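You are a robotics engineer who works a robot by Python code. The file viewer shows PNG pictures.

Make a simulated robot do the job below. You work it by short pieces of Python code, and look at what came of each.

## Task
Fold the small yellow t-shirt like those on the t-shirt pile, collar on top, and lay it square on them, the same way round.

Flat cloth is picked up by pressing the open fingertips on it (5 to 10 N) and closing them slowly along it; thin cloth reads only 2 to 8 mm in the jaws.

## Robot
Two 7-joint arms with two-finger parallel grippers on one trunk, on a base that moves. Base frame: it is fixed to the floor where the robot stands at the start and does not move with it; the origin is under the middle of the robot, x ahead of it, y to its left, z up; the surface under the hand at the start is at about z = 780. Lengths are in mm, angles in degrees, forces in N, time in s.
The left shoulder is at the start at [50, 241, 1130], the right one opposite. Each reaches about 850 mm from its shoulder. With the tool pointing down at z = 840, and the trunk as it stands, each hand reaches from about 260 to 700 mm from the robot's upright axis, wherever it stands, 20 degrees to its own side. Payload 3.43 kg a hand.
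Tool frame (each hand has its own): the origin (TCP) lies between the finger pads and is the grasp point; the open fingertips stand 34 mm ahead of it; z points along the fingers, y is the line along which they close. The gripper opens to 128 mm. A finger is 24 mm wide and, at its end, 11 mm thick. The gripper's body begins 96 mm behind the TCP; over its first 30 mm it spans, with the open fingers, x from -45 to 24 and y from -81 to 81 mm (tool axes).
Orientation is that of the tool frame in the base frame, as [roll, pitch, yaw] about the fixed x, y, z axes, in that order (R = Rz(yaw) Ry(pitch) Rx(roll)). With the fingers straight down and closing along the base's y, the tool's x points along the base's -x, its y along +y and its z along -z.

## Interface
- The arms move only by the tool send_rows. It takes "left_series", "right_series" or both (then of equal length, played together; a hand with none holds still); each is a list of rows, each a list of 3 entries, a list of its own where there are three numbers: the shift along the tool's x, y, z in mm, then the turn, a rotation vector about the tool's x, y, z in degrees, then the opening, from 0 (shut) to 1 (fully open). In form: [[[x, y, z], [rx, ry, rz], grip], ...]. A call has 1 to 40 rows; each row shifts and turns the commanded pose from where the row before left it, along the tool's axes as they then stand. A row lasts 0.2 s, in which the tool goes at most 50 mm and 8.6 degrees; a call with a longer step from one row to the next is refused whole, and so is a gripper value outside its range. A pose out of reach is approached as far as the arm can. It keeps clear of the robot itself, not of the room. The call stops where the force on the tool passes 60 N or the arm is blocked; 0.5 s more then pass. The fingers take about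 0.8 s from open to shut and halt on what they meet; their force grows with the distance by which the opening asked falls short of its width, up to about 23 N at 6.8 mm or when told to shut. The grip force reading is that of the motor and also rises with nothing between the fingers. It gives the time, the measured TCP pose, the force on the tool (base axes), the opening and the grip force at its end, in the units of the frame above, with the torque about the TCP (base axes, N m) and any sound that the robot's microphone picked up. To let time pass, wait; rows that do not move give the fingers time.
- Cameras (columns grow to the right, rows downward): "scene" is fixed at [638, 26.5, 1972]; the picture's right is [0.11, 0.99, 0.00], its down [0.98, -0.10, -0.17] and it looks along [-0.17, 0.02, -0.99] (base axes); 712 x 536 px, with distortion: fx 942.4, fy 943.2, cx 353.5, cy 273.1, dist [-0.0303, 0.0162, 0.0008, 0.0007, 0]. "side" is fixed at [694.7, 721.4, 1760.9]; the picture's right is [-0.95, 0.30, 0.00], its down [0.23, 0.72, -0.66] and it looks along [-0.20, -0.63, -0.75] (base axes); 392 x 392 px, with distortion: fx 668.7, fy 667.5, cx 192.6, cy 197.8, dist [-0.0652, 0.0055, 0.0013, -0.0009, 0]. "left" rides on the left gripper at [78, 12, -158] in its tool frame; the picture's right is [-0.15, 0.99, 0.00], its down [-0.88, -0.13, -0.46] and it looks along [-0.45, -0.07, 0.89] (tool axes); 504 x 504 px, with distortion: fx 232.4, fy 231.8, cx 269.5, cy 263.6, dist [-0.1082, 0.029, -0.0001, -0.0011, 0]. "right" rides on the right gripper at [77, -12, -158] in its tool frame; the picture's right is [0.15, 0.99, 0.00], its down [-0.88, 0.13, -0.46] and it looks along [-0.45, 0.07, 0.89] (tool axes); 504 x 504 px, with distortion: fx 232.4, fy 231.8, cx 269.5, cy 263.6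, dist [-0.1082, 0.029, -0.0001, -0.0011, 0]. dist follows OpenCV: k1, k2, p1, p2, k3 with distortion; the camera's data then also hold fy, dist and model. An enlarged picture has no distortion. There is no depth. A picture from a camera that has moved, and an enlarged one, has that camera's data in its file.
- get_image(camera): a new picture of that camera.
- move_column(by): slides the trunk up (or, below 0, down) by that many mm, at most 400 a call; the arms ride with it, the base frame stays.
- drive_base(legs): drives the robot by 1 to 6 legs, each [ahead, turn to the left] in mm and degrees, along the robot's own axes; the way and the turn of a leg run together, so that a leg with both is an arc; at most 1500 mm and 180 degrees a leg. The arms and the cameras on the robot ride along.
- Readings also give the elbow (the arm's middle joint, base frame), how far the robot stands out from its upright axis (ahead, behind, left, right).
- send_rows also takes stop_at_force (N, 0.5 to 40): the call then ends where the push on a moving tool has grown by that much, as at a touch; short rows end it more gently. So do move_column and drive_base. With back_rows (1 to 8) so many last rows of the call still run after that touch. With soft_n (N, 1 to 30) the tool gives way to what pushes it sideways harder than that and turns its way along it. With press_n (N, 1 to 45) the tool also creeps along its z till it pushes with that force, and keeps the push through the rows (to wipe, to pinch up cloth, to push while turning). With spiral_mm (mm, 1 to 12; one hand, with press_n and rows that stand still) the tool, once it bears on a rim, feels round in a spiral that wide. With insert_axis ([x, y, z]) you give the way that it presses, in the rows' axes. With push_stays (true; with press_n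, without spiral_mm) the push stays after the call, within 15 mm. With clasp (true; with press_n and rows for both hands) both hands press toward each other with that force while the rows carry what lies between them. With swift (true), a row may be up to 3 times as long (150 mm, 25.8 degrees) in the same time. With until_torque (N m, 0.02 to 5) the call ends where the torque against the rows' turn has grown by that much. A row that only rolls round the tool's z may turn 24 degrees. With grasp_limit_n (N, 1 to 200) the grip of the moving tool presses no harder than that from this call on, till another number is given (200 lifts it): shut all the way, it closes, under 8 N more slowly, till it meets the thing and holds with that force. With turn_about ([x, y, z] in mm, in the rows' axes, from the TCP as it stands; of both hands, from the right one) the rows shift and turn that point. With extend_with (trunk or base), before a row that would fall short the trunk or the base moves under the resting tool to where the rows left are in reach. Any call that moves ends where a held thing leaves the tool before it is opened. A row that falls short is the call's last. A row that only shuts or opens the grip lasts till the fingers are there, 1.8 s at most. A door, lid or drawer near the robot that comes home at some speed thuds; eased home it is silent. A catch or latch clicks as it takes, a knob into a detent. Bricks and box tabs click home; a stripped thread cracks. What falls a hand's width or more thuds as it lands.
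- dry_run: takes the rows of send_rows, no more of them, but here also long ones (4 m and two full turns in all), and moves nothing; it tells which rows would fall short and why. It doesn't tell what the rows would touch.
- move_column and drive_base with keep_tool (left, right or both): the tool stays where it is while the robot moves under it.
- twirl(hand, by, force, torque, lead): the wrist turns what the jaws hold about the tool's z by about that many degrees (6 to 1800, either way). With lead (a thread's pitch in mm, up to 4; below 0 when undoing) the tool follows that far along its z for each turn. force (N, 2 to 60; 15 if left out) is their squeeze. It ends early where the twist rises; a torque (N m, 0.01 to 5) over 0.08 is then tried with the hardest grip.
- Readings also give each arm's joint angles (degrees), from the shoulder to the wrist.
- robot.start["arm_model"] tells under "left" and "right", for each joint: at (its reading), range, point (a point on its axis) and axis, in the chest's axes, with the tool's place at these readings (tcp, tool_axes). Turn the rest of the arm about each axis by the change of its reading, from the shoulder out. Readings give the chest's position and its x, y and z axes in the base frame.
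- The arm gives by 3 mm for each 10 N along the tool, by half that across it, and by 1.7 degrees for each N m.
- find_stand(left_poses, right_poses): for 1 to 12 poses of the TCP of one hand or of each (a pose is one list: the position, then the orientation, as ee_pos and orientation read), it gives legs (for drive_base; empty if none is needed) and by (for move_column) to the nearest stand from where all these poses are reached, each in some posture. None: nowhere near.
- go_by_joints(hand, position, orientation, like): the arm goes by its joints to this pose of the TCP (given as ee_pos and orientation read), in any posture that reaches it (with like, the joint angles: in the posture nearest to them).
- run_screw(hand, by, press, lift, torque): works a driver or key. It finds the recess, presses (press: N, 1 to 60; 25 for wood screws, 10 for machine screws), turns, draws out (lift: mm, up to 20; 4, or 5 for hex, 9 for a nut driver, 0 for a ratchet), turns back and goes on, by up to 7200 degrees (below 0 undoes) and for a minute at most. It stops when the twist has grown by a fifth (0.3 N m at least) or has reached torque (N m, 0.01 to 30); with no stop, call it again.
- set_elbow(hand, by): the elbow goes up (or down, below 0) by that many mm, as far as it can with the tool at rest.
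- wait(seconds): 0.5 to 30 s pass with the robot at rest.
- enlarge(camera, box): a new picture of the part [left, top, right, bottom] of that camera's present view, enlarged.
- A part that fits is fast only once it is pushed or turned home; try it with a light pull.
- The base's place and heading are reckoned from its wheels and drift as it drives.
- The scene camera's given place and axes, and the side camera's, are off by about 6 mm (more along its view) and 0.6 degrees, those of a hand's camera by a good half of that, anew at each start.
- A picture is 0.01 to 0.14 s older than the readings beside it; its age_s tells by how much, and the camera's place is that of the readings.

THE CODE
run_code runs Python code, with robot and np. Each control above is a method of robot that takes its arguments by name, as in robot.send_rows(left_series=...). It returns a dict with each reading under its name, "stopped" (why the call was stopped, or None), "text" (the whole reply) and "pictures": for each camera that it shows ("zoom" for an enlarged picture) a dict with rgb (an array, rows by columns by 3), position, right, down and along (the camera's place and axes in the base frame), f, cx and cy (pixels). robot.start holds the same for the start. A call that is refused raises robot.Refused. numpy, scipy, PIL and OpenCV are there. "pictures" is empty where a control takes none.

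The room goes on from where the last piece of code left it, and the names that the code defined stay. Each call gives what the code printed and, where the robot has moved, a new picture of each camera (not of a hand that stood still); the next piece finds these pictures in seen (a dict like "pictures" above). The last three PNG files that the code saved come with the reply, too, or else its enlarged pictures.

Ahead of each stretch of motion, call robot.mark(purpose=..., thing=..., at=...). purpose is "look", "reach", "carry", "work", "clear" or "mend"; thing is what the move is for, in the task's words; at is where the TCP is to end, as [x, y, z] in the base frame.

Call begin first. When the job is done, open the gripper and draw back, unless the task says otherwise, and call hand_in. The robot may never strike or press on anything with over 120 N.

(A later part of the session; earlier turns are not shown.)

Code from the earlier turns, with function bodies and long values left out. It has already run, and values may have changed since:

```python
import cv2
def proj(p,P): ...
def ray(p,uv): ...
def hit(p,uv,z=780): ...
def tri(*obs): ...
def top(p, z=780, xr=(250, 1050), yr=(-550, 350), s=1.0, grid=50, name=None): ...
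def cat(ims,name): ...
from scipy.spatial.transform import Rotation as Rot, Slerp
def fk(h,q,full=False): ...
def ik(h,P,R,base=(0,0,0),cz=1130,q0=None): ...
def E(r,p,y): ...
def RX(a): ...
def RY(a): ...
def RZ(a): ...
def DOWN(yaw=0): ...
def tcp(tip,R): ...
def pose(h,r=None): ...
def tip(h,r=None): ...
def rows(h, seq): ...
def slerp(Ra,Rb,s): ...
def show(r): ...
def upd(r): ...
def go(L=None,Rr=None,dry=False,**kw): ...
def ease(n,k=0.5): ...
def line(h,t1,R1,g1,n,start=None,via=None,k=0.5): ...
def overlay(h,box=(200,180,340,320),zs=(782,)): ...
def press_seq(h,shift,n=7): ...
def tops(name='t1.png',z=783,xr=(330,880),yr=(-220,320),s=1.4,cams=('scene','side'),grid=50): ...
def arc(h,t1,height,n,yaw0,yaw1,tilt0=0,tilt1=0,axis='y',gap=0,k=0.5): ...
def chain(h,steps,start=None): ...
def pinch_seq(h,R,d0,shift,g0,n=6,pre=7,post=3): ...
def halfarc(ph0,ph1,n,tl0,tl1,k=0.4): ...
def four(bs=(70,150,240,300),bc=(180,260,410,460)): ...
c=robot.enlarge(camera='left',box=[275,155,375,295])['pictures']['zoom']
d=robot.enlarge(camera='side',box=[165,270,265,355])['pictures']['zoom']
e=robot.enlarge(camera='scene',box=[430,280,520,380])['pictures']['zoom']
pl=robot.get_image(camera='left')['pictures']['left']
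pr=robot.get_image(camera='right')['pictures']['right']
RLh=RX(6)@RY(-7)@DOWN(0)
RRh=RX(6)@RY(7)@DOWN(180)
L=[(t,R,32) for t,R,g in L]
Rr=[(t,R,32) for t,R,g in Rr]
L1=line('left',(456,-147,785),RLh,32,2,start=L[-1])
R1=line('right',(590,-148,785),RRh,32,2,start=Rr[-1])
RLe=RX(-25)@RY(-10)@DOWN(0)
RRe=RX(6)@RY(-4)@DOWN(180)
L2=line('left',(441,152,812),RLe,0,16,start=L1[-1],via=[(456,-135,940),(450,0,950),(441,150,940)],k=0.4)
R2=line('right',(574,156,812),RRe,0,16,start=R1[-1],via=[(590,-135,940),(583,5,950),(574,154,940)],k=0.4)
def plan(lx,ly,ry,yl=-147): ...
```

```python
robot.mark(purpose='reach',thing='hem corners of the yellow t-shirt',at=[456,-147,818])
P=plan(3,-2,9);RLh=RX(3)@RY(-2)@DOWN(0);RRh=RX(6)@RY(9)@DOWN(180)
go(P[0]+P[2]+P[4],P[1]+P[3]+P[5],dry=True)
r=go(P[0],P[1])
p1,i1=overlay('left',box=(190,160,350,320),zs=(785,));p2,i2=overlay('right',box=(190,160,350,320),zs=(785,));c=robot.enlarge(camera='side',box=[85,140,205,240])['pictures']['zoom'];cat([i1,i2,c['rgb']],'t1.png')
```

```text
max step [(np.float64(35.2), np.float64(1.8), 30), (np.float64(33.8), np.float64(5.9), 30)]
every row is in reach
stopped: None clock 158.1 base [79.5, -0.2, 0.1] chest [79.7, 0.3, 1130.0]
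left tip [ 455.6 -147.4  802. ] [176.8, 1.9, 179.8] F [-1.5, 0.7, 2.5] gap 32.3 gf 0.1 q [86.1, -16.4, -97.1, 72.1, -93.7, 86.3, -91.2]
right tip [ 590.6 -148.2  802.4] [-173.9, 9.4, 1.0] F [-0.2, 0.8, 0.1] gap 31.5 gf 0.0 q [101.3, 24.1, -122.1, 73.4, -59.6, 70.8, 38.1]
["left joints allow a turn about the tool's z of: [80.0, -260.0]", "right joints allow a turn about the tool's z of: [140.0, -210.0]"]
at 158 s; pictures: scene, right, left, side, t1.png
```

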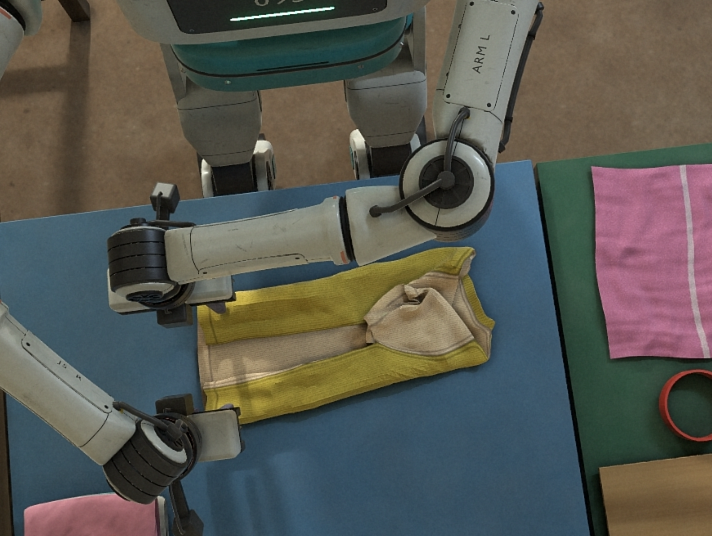

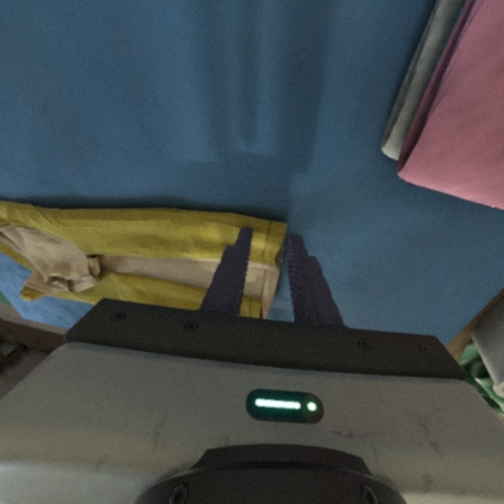

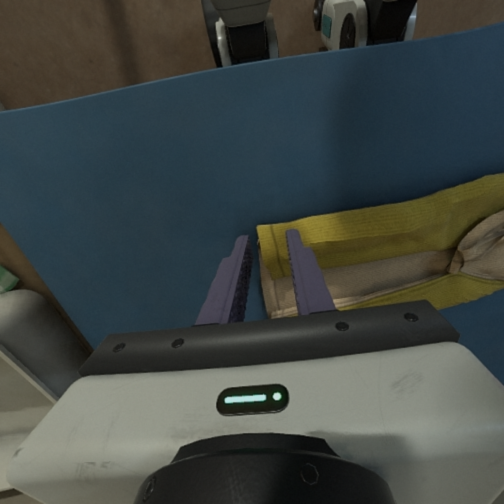

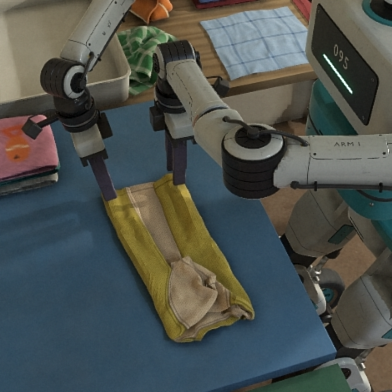

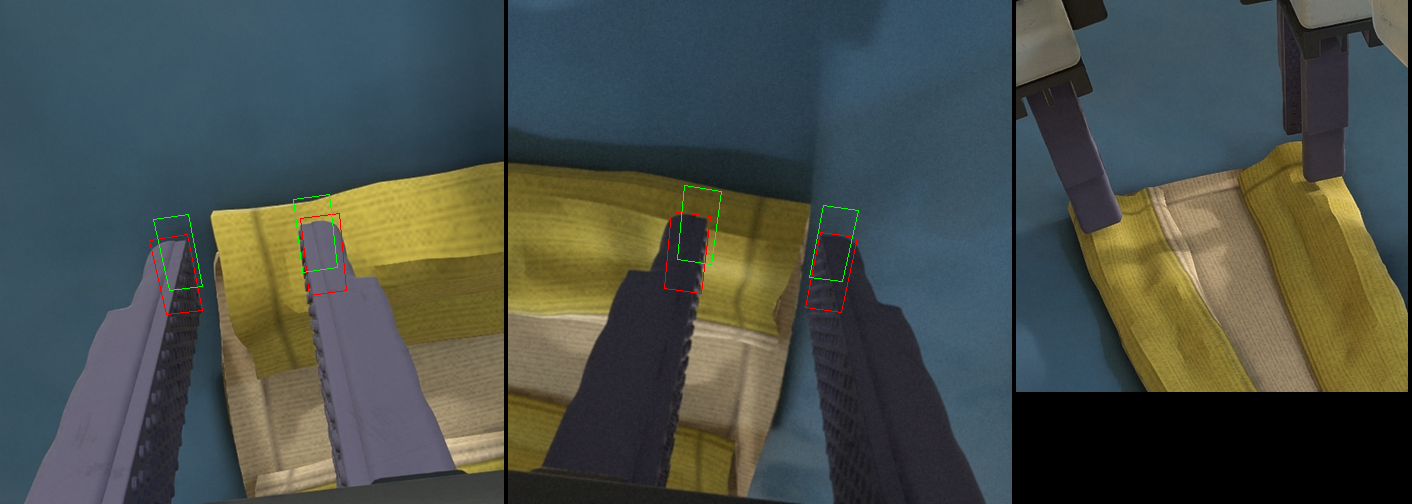

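```python
RLh=RX(4)@RY(-2)@DOWN(0)
r=go(pinch_seq('left',RLh,[2,5,-13],[0,7,0],32,n=7,pre=7,post=3),pinch_seq('right',RRh,[0,1,-13],[0,7,0],32,n=7,pre=7,post=3),press_n=8)
a=robot.enlarge(camera='left',box=[190,160,350,320])['pictures']['zoom'];b=robot.enlarge(camera='right',box=[190,160,350,320])['pictures']['zoom'];c=robot.enlarge(camera='side',box=[85,140,205,240])['pictures']['zoom']
cat([a['rgb'],b['rgb'],c['rgb']],'t2.png');tops(xr=(380,700))
```

```text
stopped: None clock 161.6 base [79.5, -0.2, 0.1] chest [78.6, 0.3, 1130.0]
left tip [ 457.7 -135.4  784.4] [176.2, 2.2, 179.7] F [-2.0, -0.6, 7.8] gap 3.6 gf 2.5 q [84.7, -15.0, -99.0, 73.3, -94.9, 85.0, -91.2]
right tip [ 589.6 -139.   782.9] [-173.7, 8.6, 1.1] F [0.1, -2.1, 7.4] gap 4.8 gf 23.1 q [99.1, 23.0, -122.2, 73.4, -61.0, 68.0, 39.0]
["left joints allow a turn about the tool's z of: [80.0, -260.0]", "right joints allow a turn about the tool's z of: [140.0, -210.0]"]
at 162 s; pictures: scene, right, left, side, t2.png, t1.png
```

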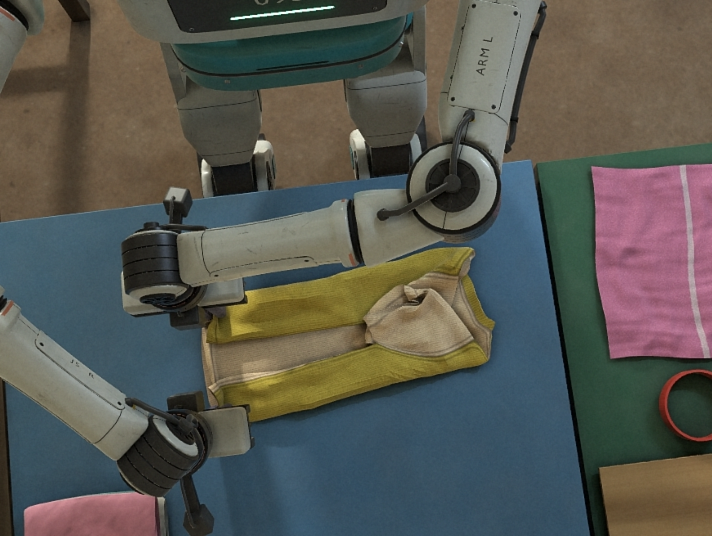

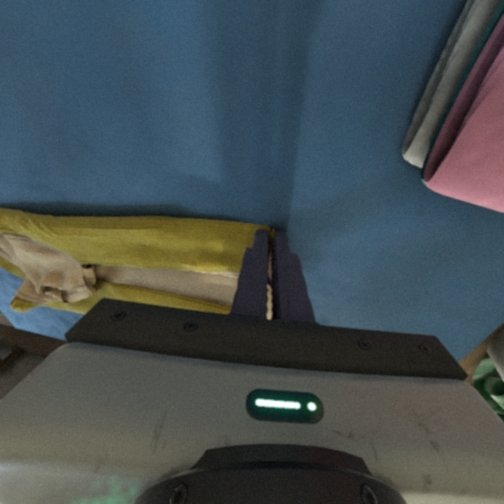

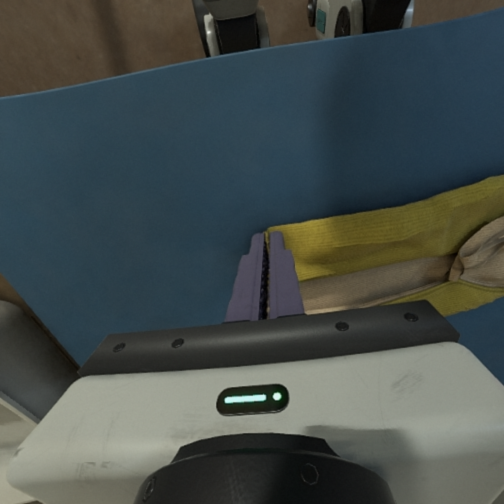

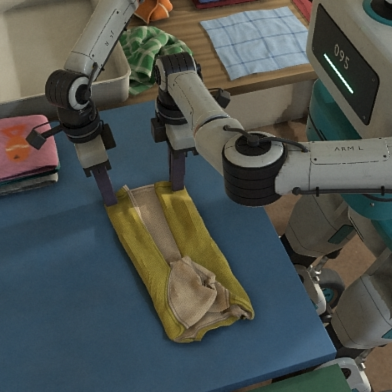

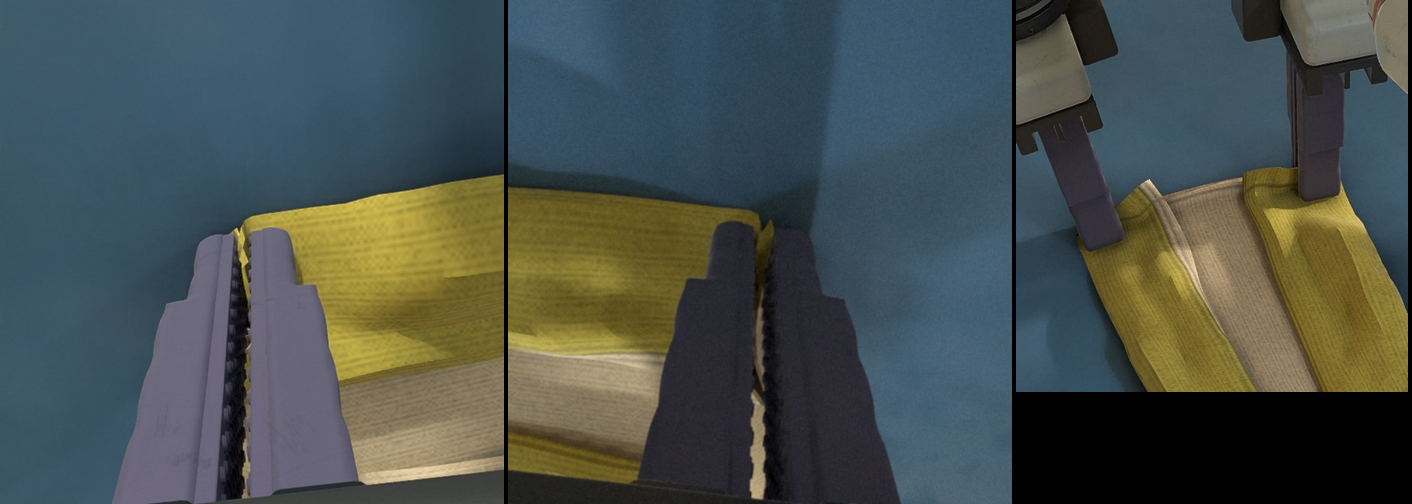

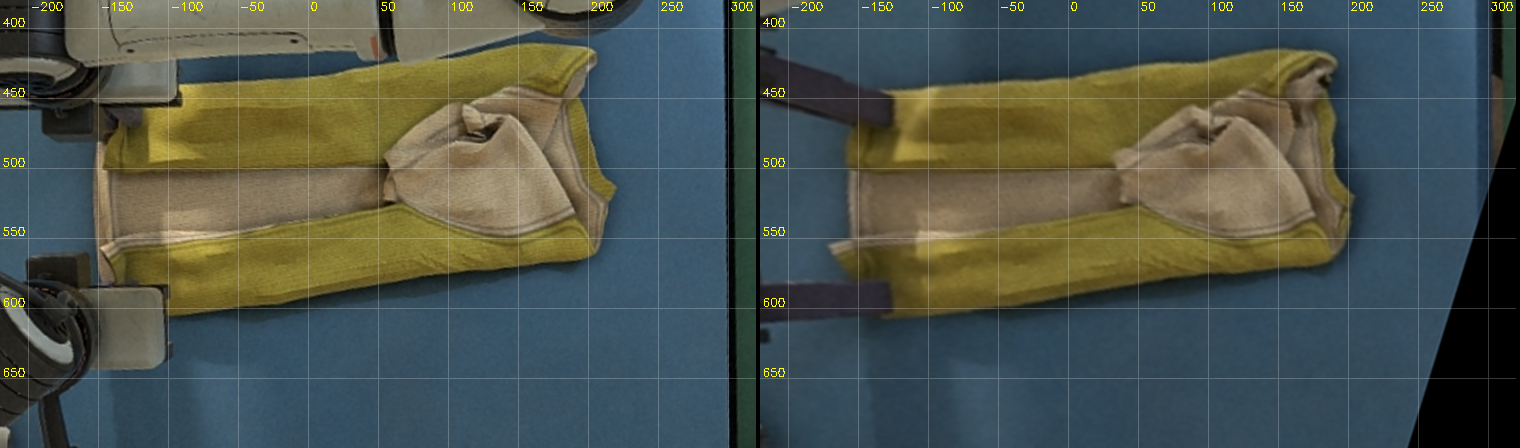

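```python
print(tip('left'),tip('right'))
RLe=RX(-25)@RY(-8)@DOWN(4);RRe=RX(4)@RY(-2)@DOWN(184)
L2=line('left',(429,150,818),RLe,0,16,via=[(457,-125,940),(445,0,955),(430,148,945)],k=0.4);R2=line('right',(560,156,818),RRe,0,16,via=[(589,-128,940),(577,3,955),(561,154,945)],k=0.4)
go(L2,R2,dry=True)
```

```text
[ 457.71409643 -135.35353715  784.39975582] [ 589.57580833 -138.96673523  782.88530193]
max step [(np.float64(32.9), np.float64(1.9), 16), (np.float64(33.1), np.float64(0.7), 16)]
every row is in reach
at 162 s; pictures: scene, side
```

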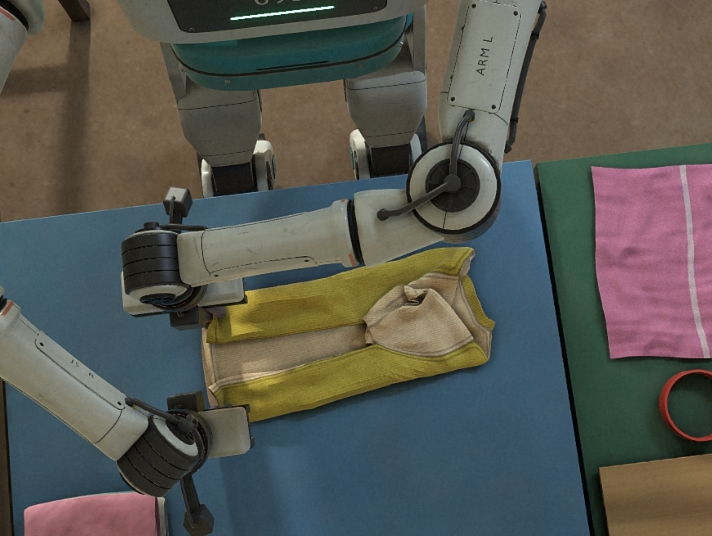

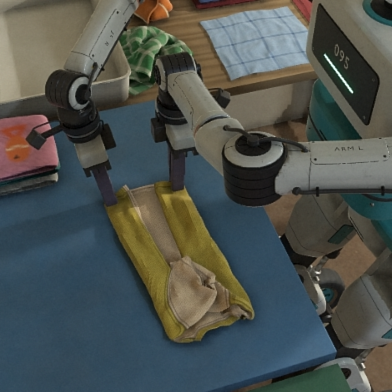

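```python
assert abs(tip('left')[1]+135)<3
robot.mark(purpose='work',thing='fold the yellow t-shirt in half',at=[433,164,848])
r=go(L2,R2)
a,b=four((110,190,290,370),(280,220,540,430));tops('t3.png',xr=(370,660),yr=(-60,260),s=2)
c=robot.enlarge(camera='left',box=[80,150,360,350])['pictures']['zoom'];d=robot.enlarge(camera='right',box=[190,150,470,350])['pictures']['zoom'];cat([c['rgb'],d['rgb']],'t2.png')
```

```text
stopped: None clock 166.1 base [79.5, -0.2, 0.1] chest [79.5, 0.1, 1129.4]
left tip [428.6 150.8 815.4] [-154.7, 5.4, -172.8] F [-0.9, 0.5, 1.7] gap 2.7 gf 23.0 q [70.6, 69.7, -85.3, 134.6, -101.1, 59.4, -109.8]
right tip [557.8 156.5 812.9] [-176.2, -1.9, 3.8] F [0.0, -0.6, -0.4] gap 4.6 gf 23.2 q [87.9, -17.0, -97.6, 51.0, -87.3, 79.1, 64.2]
["left joints allow a turn about the tool's z of: [60.0, -280.0]", "right joints allow a turn about the tool's z of: [100.0, -230.0]"]
at 167 s; pictures: scene, right, left, side, t1.png, t3.png, t2.png
```

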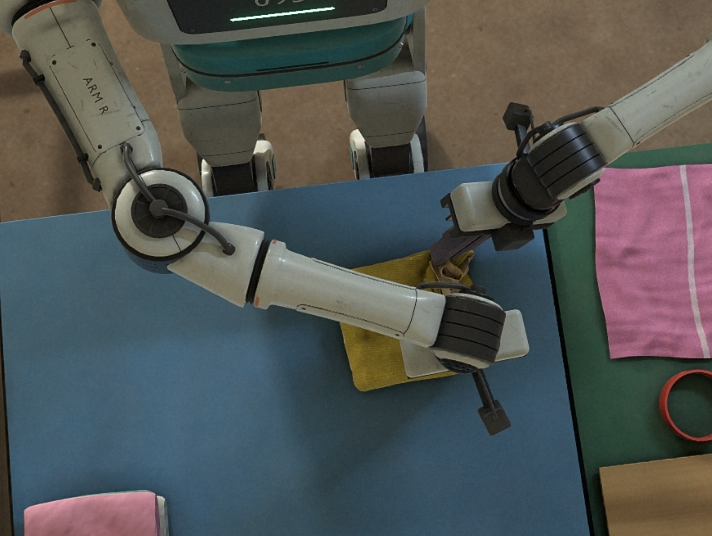

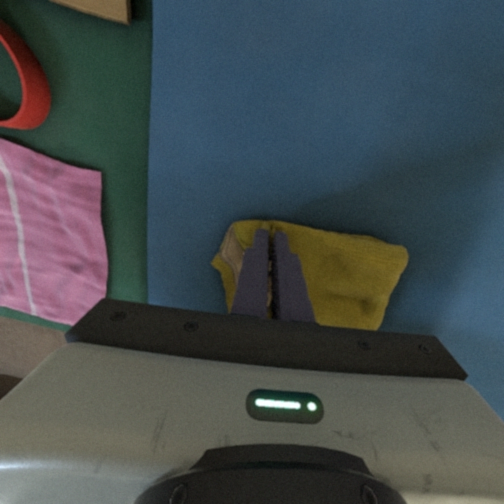

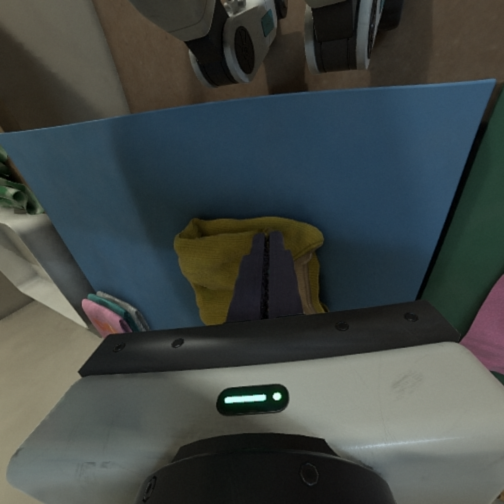

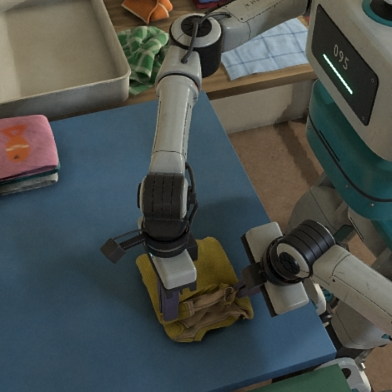

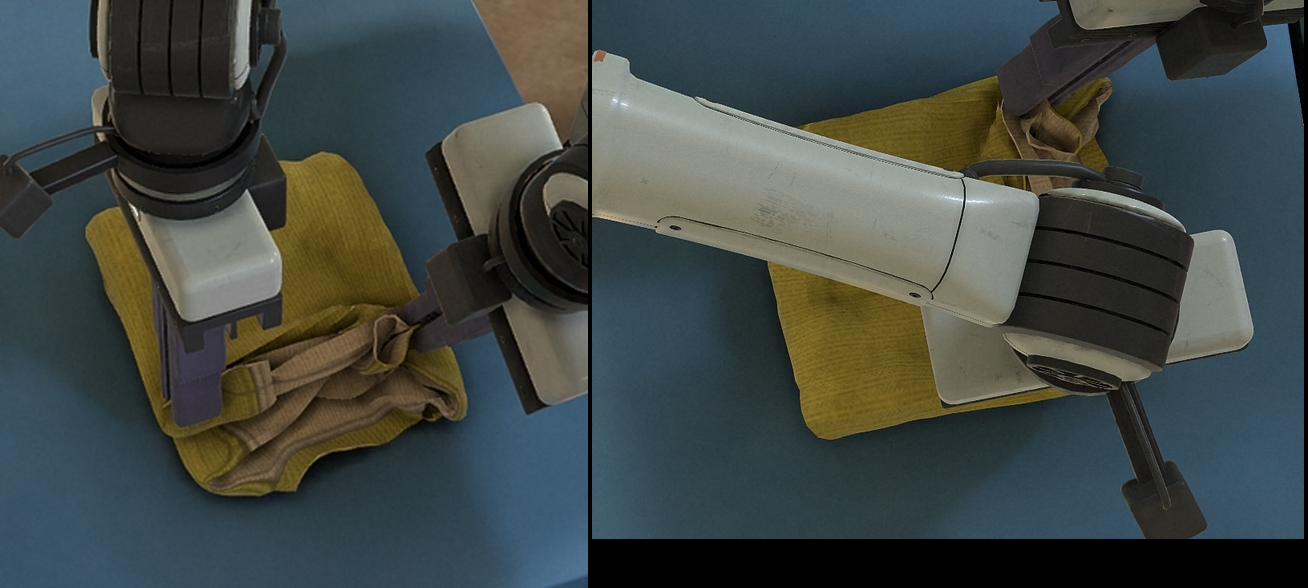

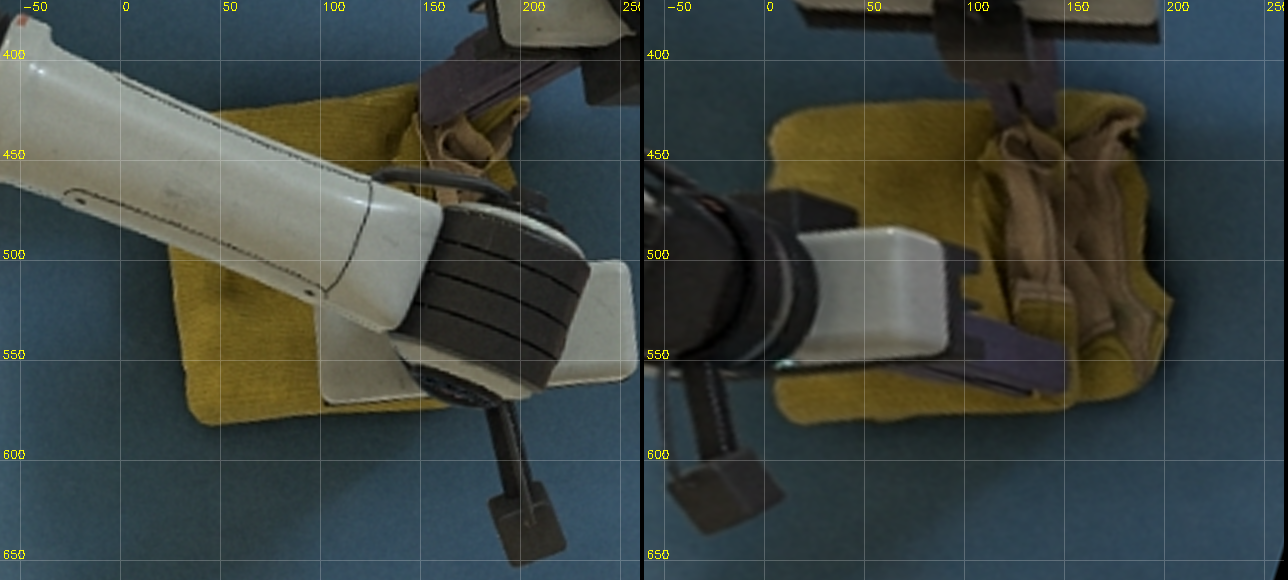

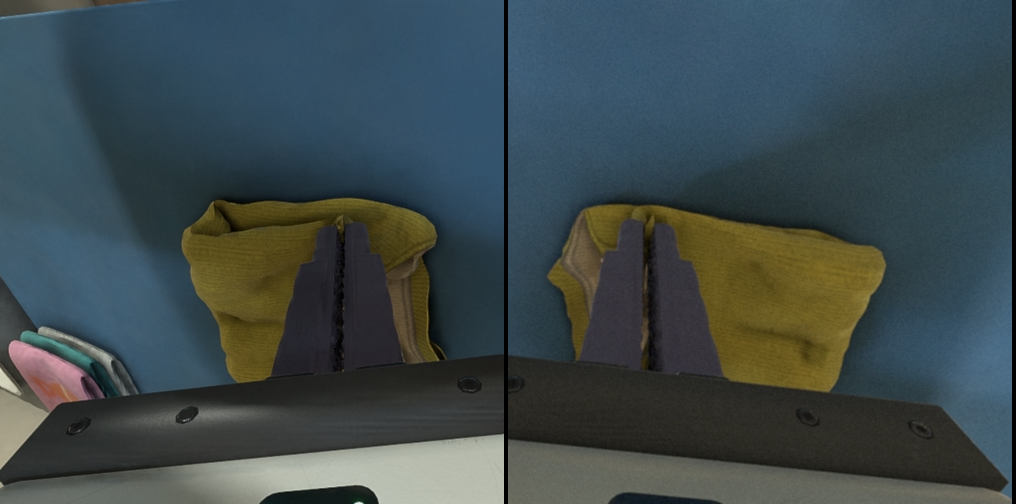

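```python
def RLay(pitch,lean,yaw):  # closing axis stays in the x-z plane
    return RY(-pitch)@RX(lean)@DOWN(yaw)
def bestik(h,t,R,base,seeds):
    out=[ik(h,tcp(t,R),R,base,q0=s) for s in seeds];return min(out,key=lambda o:o[1])
sl={90:[[100,10,-110,70,-80,70,0]],270:[[100,10,-110,70,-80,70,150],[100,10,-110,70,-80,70,-160]]}
sr=[[100,35,-110,70,-90,60,120],[100,35,-110,90,-120,50,160]]
for base in ((150,0,-15),(140,0,-25),(130,-10,-30)):
    print('base',base)
    for nm,x,z,p in (('pick',690,790,-10),('touch',862,1005,35),('mid',790,965,45),('end',695,848,50)):
        yl,yr=(-30,-150) if nm=='pick' else (-243,-361)
        o=[]
        for yaw,lean in ((270,-10),(90,-22)):
            o.append(bestik('left',(x,yl,z),RLay(p,lean,yaw),base,sl[yaw]))
        o.append(bestik('right',(x,yr,z),RLay(p,3,90),base,sr))
        print(' ',nm,*[f'{q.astype(int).tolist()} e{e}' for q,e in o])
def pz(t,R): return list(np.round(tcp(t,R),1))+list(np.round(Rot.from_matrix(R).as_euler('xyz',degrees=True),1))
print(robot.find_stand(left_poses=[pz((862,-243,1005),RLay(35,-22,90)),pz((695,-243,848),RLay(50,-22,90))],right_poses=[pz((862,-361,1005),RLay(35,3,90)),pz((695,-361,848),RLay(50,3,90))])['text'])
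a=robot.enlarge(camera='scene',box=[330,20,450,190])['pictures']['zoom'];b=robot.enlarge(camera='left',box=[170,0,430,110])['pictures']['zoom'];c=robot.enlarge(camera='side',box=[272,100,392,260])['pictures']['zoom']
cat([a['rgb'],b['rgb'],c['rgb']],'t1.png')
```

```text
base (150, 0, -15)
  pick [91, 25, -108, 70, -69, 71, 145] e0.0 [86, 35, -101, 76, -68, 64, -38] e0.0 [84, -17, -101, 12, -77, 91, 104] e0.0
  touch [100, -21, -90, 13, -105, 67, 139] e6.9 [104, -5, -106, 39, -86, 53, -35] e0.0 [102, 15, -98, 35, -80, 61, 94] e0.0
  mid [87, -5, -81, 64, -139, 80, 170] e0.0 [107, 3, -112, 76, -117, 51, 6] e0.0 [103, 41, -105, 83, -102, 44, 125] e0.0
  end [102, -14, -125, 81, -126, 67, -145] e0.0 [93, 0, -116, 92, -147, 65, 33] e0.0 [80, 58, -98, 108, -142, 39, 150] e0.0
base (140, 0, -25)
  pick [94, 41, -111, 81, -69, 68, 149] e0.0 [88, 50, -105, 86, -68, 61, -36] e0.0 [82, -21, -90, 20, -90, 88, 106] e42.8
  touch [108, 1, -113, 41, -89, 64, 155] e0.0 [108, 14, -109, 57, -92, 53, -23] e0.0 [98, -9, -85, 7, -85, 61, 79] e28.0
  mid [81, 9, -72, 76, -147, 89, 170] e0.0 [108, 18, -113, 87, -122, 56, 11] e0.0 [99, 21, -102, 66, -93, 42, 114] e0.0
  end [103, -2, -126, 91, -128, 72, -140] e0.0 [94, 13, -117, 101, -149, 70, 36] e0.0 [81, 40, -98, 95, -135, 37, 142] e0.0
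base (130, -10, -30)
  pick [96, 50, -113, 85, -70, 68, 149] e0.0 [90, 60, -107, 90, -68, 60, -37] e0.0 [82, -21, -90, 28, -90, 85, 110] e73.0
  touch [110, 12, -114, 53, -92, 65, 160] e0.0 [110, 24, -111, 65, -94, 54, -20] e0.0 [97, -15, -83, 7, -87, 58, 81] e51.9
  mid [78, 18, -69, 83, -148, 92, 170] e0.0 [109, 28, -114, 93, -124, 58, 12] e0.0 [97, 9, -100, 54, -89, 43, 106] e0.0
  end [104, 6, -127, 97, -131, 74, -138] e0.0 [94, 21, -118, 106, -151, 72, 38] e0.0 [82, 30, -99, 88, -131, 35, 139] e0.0
legs: None
by: None
at 167 s; pictures: scene, side, t1.png
```

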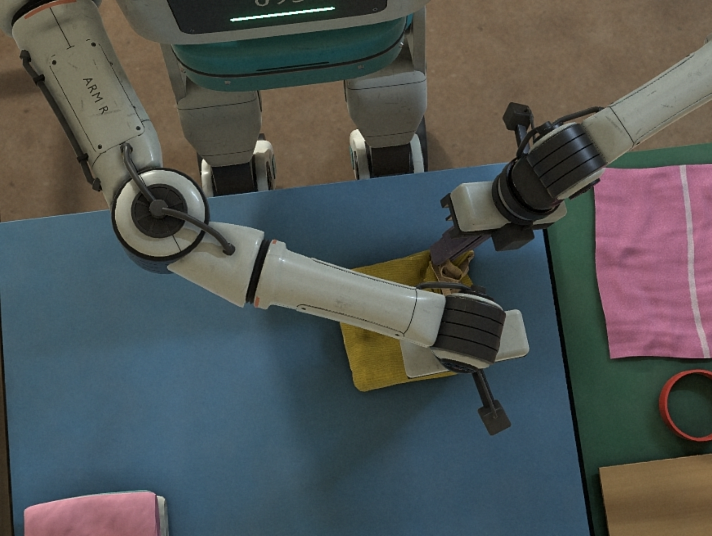

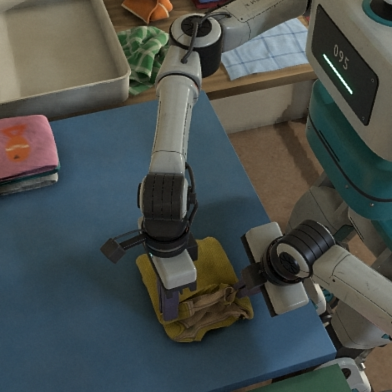

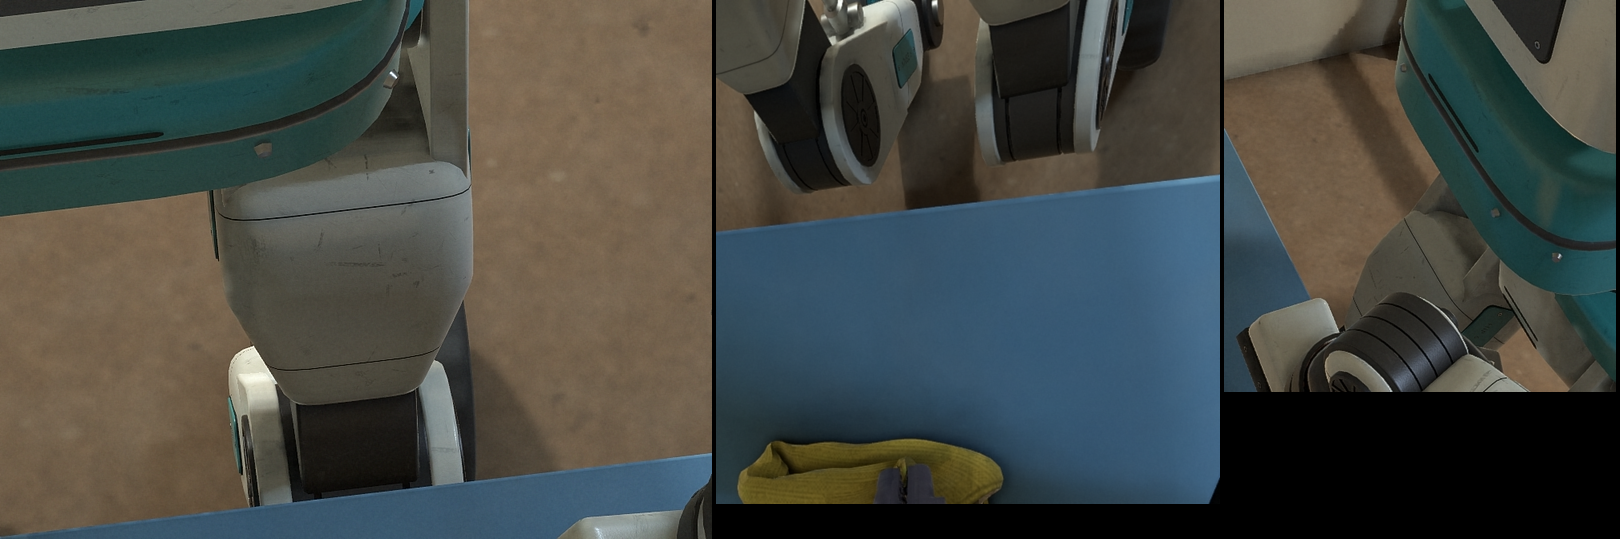

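```python
robot.mark(purpose='clear',thing='hem of the yellow t-shirt',at=[428,200,890])
RL=pose('left')[1];RR=pose('right')[1];tl=tip('left');tr=tip('right')
L=chain('left',[((428,158,810),RX(-15)@RY(-8)@DOWN(4),20,3),((427,190,806),RY(-8)@DOWN(4),20,5),((430,195,860),RY(-8)@DOWN(20),30,3)])
Rr=chain('right',[((558,163,810),RX(8)@RY(-2)@DOWN(184),20,3),((557,195,807),RX(14)@RY(-3)@DOWN(184),20,5),((556,185,860),RX(14)@RY(-3)@DOWN(170),30,3)])
go(L,Rr,dry=True)
r=go(L,Rr)
robot.mark(purpose='reach',thing='folded end of the yellow t-shirt',at=[504,52,826])
Rr=line('right',(504,52,826),DOWN(94),104,11,via=[(520,70,880)])
L=line('left',(470,200,880),DOWN(60),60,11)
go(L,Rr,dry=True)
r=go(None,Rr)
a,b=four((110,190,290,370),(280,220,540,430));tops('t3.png',xr=(370,660),yr=(-60,260),s=2)
c=robot.enlarge(camera='left',box=[80,150,360,350])['pictures']['zoom'];d=robot.enlarge(camera='right',box=[150,150,400,350])['pictures']['zoom'];cat([c['rgb'],d['rgb']],'t2.png')
```

```text
max step [(np.float64(18.1), np.float64(5.3), 11), (np.float64(18.0), np.float64(4.7), 11)]
every row is in reach
stopped: None clock 169.9 base [79.5, -0.2, 0.1] chest [79.6, 0.3, 1129.5]
left tip [429.9 194.9 860.4] [-177.0, 7.4, -159.9] F [-0.5, 1.6, 1.1] gap 29.6 gf 0.0 q [84.4, 56.0, -84.3, 135.8, -99.3, 91.2, -80.8]
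right tip [555.4 185.7 859.9] [-165.8, -0.6, -10.3] F [-0.3, 0.3, -1.5] gap 29.6 gf 0.0 q [90.7, -11.7, -92.7, 60.3, -86.7, 73.7, 82.1]
["left joints allow a turn about the tool's z of: [90.0, -250.0]", "right joints allow a turn about the tool's z of: [90.0, -250.0]"]
max step [(np.float64(5.6), np.float64(3.7), 11), (np.float64(19.0), np.float64(7.0), 11)]
every row is in reach
stopped: None clock 172.4 base [79.5, -0.2, 0.1] chest [79.5, 0.2, 1129.5]
left tip [429.9 194.9 860.3] [-177.0, 7.5, -160.0] F [0.2, 2.5, 1.3] gap 29.6 gf 0.0 q [84.4, 56.0, -84.4, 135.8, -99.3, 91.2, -80.9]
right tip [504.2  51.5 825. ] [180.0, 0.2, -86.2] F [1.4, 1.8, -0.6] gap 103.7 gf 0.0 q [93.0, 3.4, -99.8, 85.3, -86.2, 80.5, 167.6]
["right joints allow a turn about the tool's z of: [0.0, -340.0]"]
at 173 s; pictures: scene, right, left, side, t1.png, t3.png, t2.png
```

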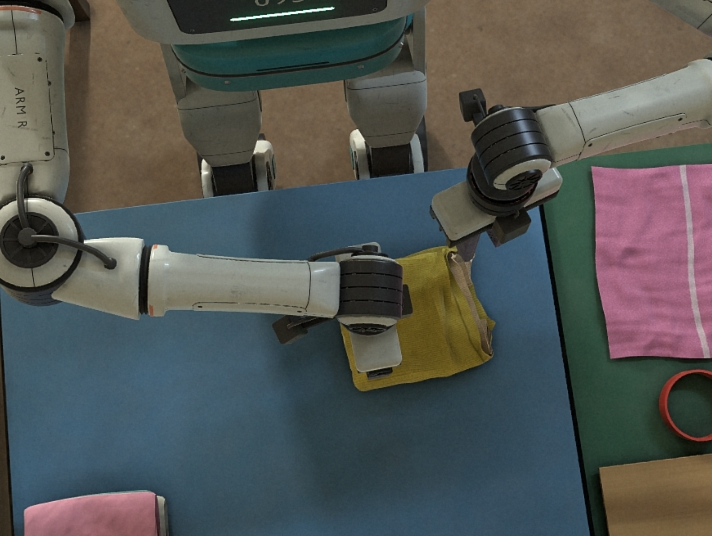

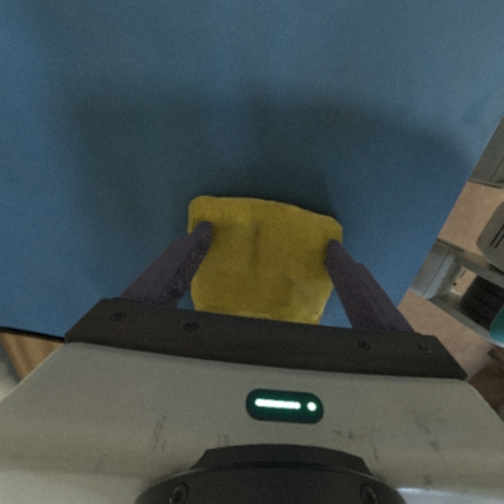

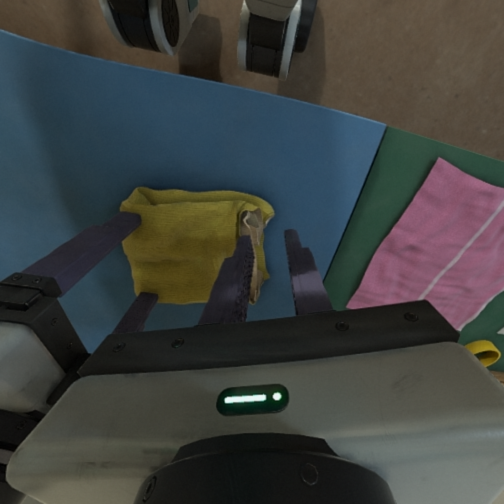

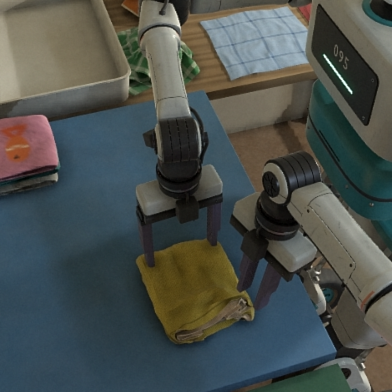

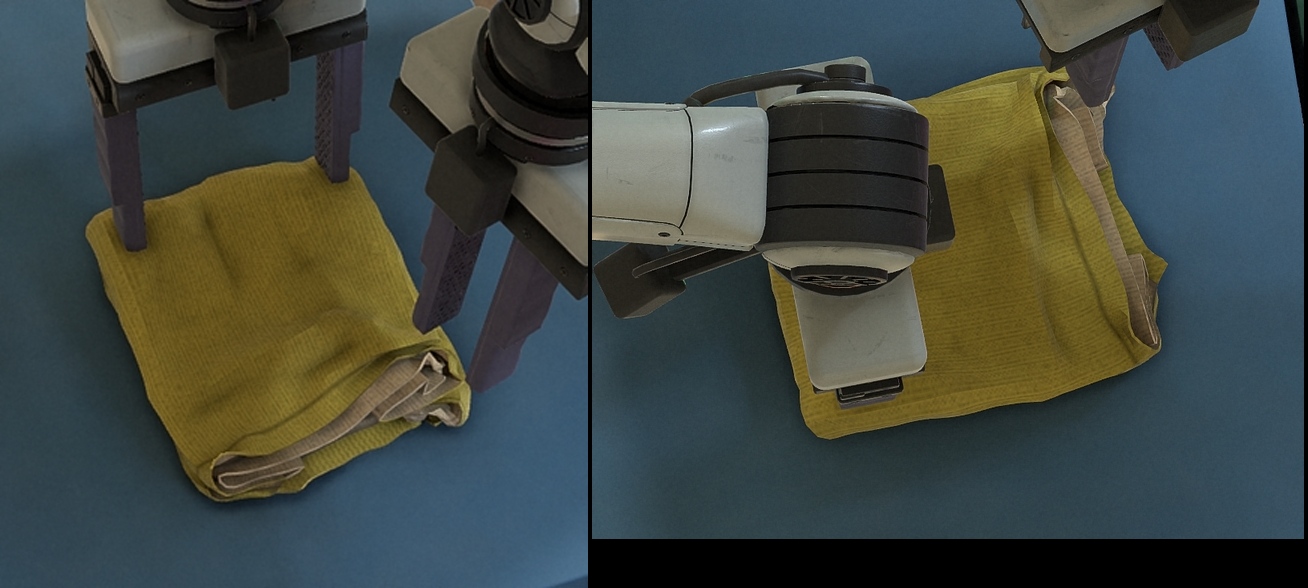

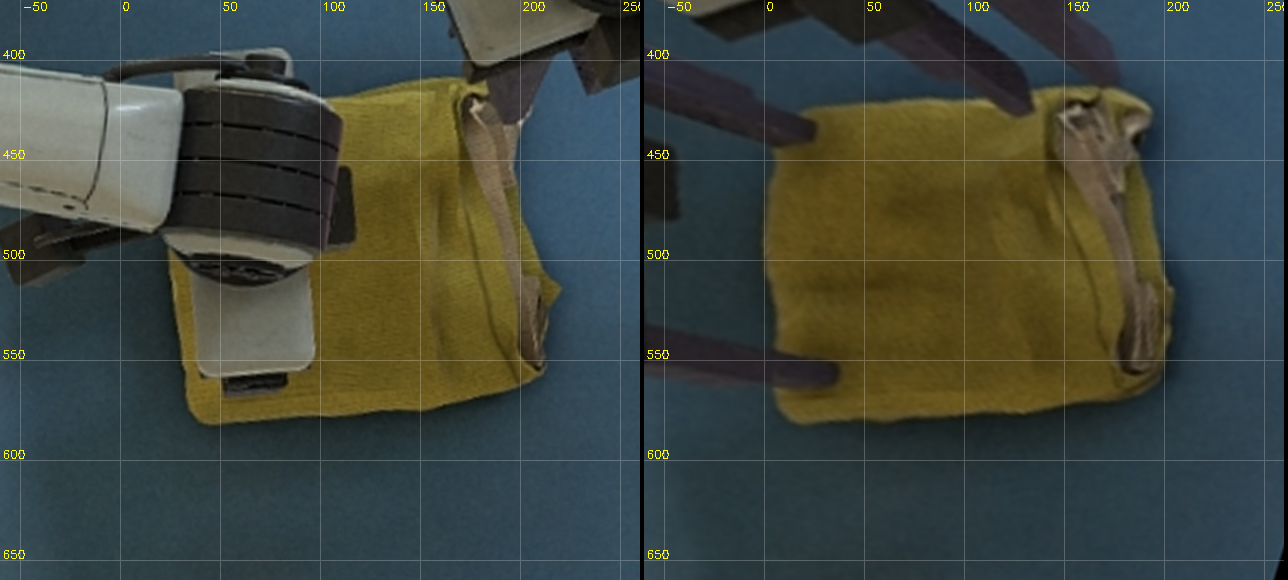

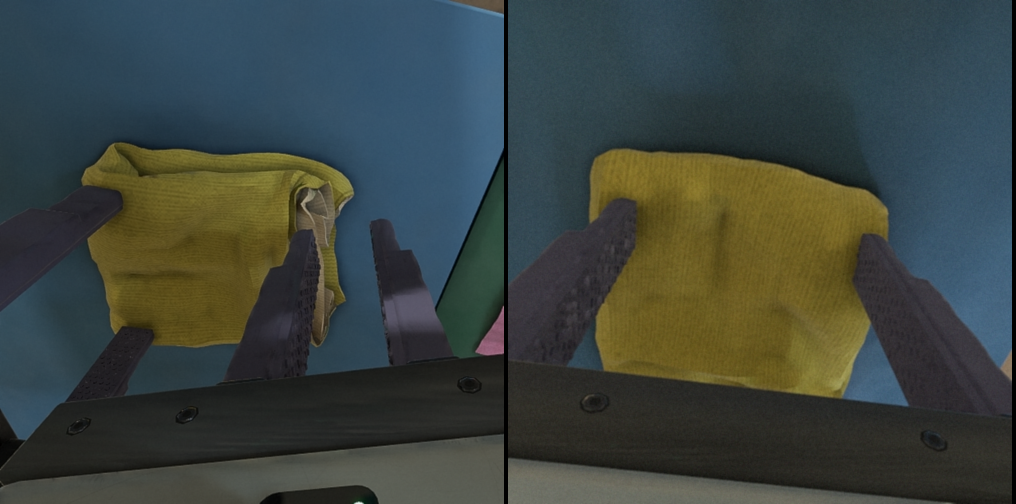

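```python
k=1.5
print('hem near',tri((a,(430/k,357/k)),(b,(466,90)),(c,(304,192))))
print('hem far',tri((a,(214/k,470/k)),(b,(560,345)),(c,(317,343))))
print('fold near corner',tri((c,(84,178)),(d,(378,210))),'fold far corner',tri((a,(88/k,225/k)),(b,(222,432)),(d,(88,155))))
RLp=RX(-30)@DOWN(94)
L=chain('left',[((474,150,822),RLp,58,9,{'via':[(450,170,865)],'k':0.4}),((473,168,803),RLp,58,4),((473,185,860),RLp,58,3)])
go(L,None,dry=True)
def slide_seq(z,n=18):
    t0=tip('right');P0=np.array([t0[0],t0[1],z]);P3=np.array([640,-92,z]);out=[]
    pts0=[P0,P0+[6,-85,0],P3+[-85,0,0],P3]
    for s,u in zip(ease(n,.3),ease(n,.3)):
        pts=pts0
        while len(pts)>1: pts=[pts[i]*(1-s)+pts[i+1]*s for i in range(len(pts)-1)]
        out.append((pts[0],DOWN(94+85*u),104))
    return out
go(None,slide_seq(792),dry=True)
```

```text
hem near (array([430.06717458, 169.46599875, 811.64755659]), [5.0, 5.5, 3.9])
hem far (array([556.99279487, 198.50373408, 810.88183978]), [2.5, 5.4, 4.3])
fold near corner (array([443.60926746,  28.89790918, 812.65650115]), [4.2, 4.2]) fold far corner (array([580.40962885,  33.92539926, 808.38840822]), [1.8, 4.1, 3.0])
max step [(np.float64(19.8), np.float64(9.0), 16)]
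every row is in reach
max step [(np.float64(34.6), np.float64(5.5), 18)]
every row is in reach
at 173 s; pictures: scene, side
```

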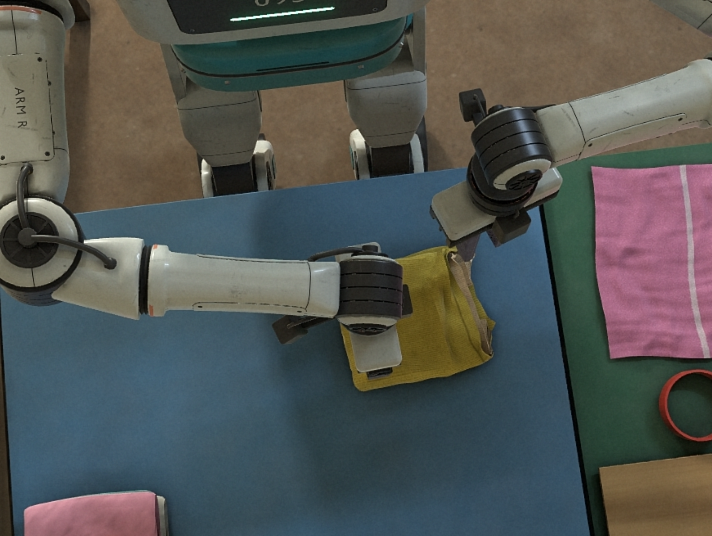

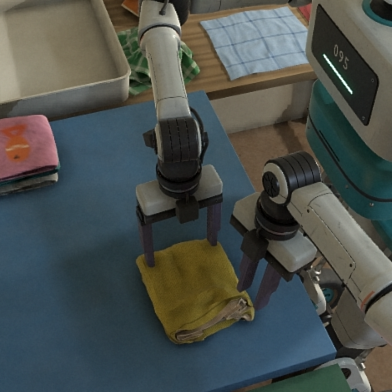

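```python
robot.mark(purpose='work',thing='press the folded yellow t-shirt flat',at=[504,52,826])
RLp=RX(-30)@DOWN(99)
L=chain('left',[((489,166,826),RLp,88,11,{'via':[(455,180,865)],'k':0.4}),((488,175,802),RLp,88,4),((480,190,870),RLp,60,4)])
Rr=line('right',(504,52,795),DOWN(94),104,6);Rr+=[Rr[-1]]*(len(L)-6)
go(L,Rr,dry=True)
r=go(L,Rr)
r=go(None,press_seq('right',(0,0,-2),4),press_n=6,push_stays=True)
robot.mark(purpose='carry',thing='folded yellow t-shirt',at=[640,-92,825])
r=go(None,slide_seq(tip('right')[2]),press_n=6)
a,b=four((70,130,250,310),(170,290,400,490));tops('t3.png',xr=(430,720),yr=(-250,60),s=2)
```

```text
max step [(np.float64(17.5), np.float64(7.8), 19), (np.float64(6.3), np.float64(0.0), 19)]
every row is in reach
stopped: None clock 177.1 base [79.5, -0.2, 0.1] chest [79.5, 0.2, 1130.6]
left tip [479.7 189.8 870.3] [175.0, -29.7, -79.5] F [-1.1, 0.3, 0.5] gap 59.7 gf 0.0 q [72.9, 69.1, -75.0, 115.3, -74.2, 70.5, -39.0]
right tip [504.5  51.5 796.2] [179.9, -0.3, -86.0] F [1.7, 0.7, 1.1] gap 103.7 gf 0.1 q [90.3, 2.5, -102.1, 83.9, -88.4, 78.3, 167.3]
["left joints allow a turn about the tool's z of: [130.0, -210.0]", "right joints allow a turn about the tool's z of: [0.0, -340.0]"]
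stopped: None clock 178.5 base [79.5, -0.2, 0.1] chest [79.3, 0.2, 1130.6]
left tip [479.6 189.6 870. ] [175.0, -29.7, -79.5] F [-1.1, 0.3, 0.5] gap 59.7 gf 0.2 q [72.8, 69.0, -75.0, 115.3, -74.2, 70.4, -39.0]
right tip [504.3  51.4 791.2] [180.0, -0.3, -85.9] F [1.3, 0.8, 2.9] gap 103.7 gf 0.2 q [89.8, 2.4, -102.4, 83.7, -88.9, 77.9, 167.2]
["right joints allow a turn about the tool's z of: [0.0, -340.0]"]
stopped: None clock 182.8 base [79.5, -0.2, 0.1] chest [79.0, 0.5, 1130.6]
left tip [479.8 190.3 870.1] [175.0, -29.7, -79.5] F [-1.1, 0.4, 0.4] gap 59.7 gf 0.1 q [72.8, 69.0, -75.0, 115.2, -74.1, 70.5, -39.1]
right tip [640.3 -91.  789.6] [-179.9, 0.0, -0.8] F [-1.4, 1.5, 5.4] gap 103.7 gf 0.1 q [88.1, 15.1, -101.1, 64.5, -86.5, 78.7, 50.2]
["right joints allow a turn about the tool's z of: [120.0, -220.0]"]
at 183 s; pictures: scene, right, left, side, t1.png, t3.png
```

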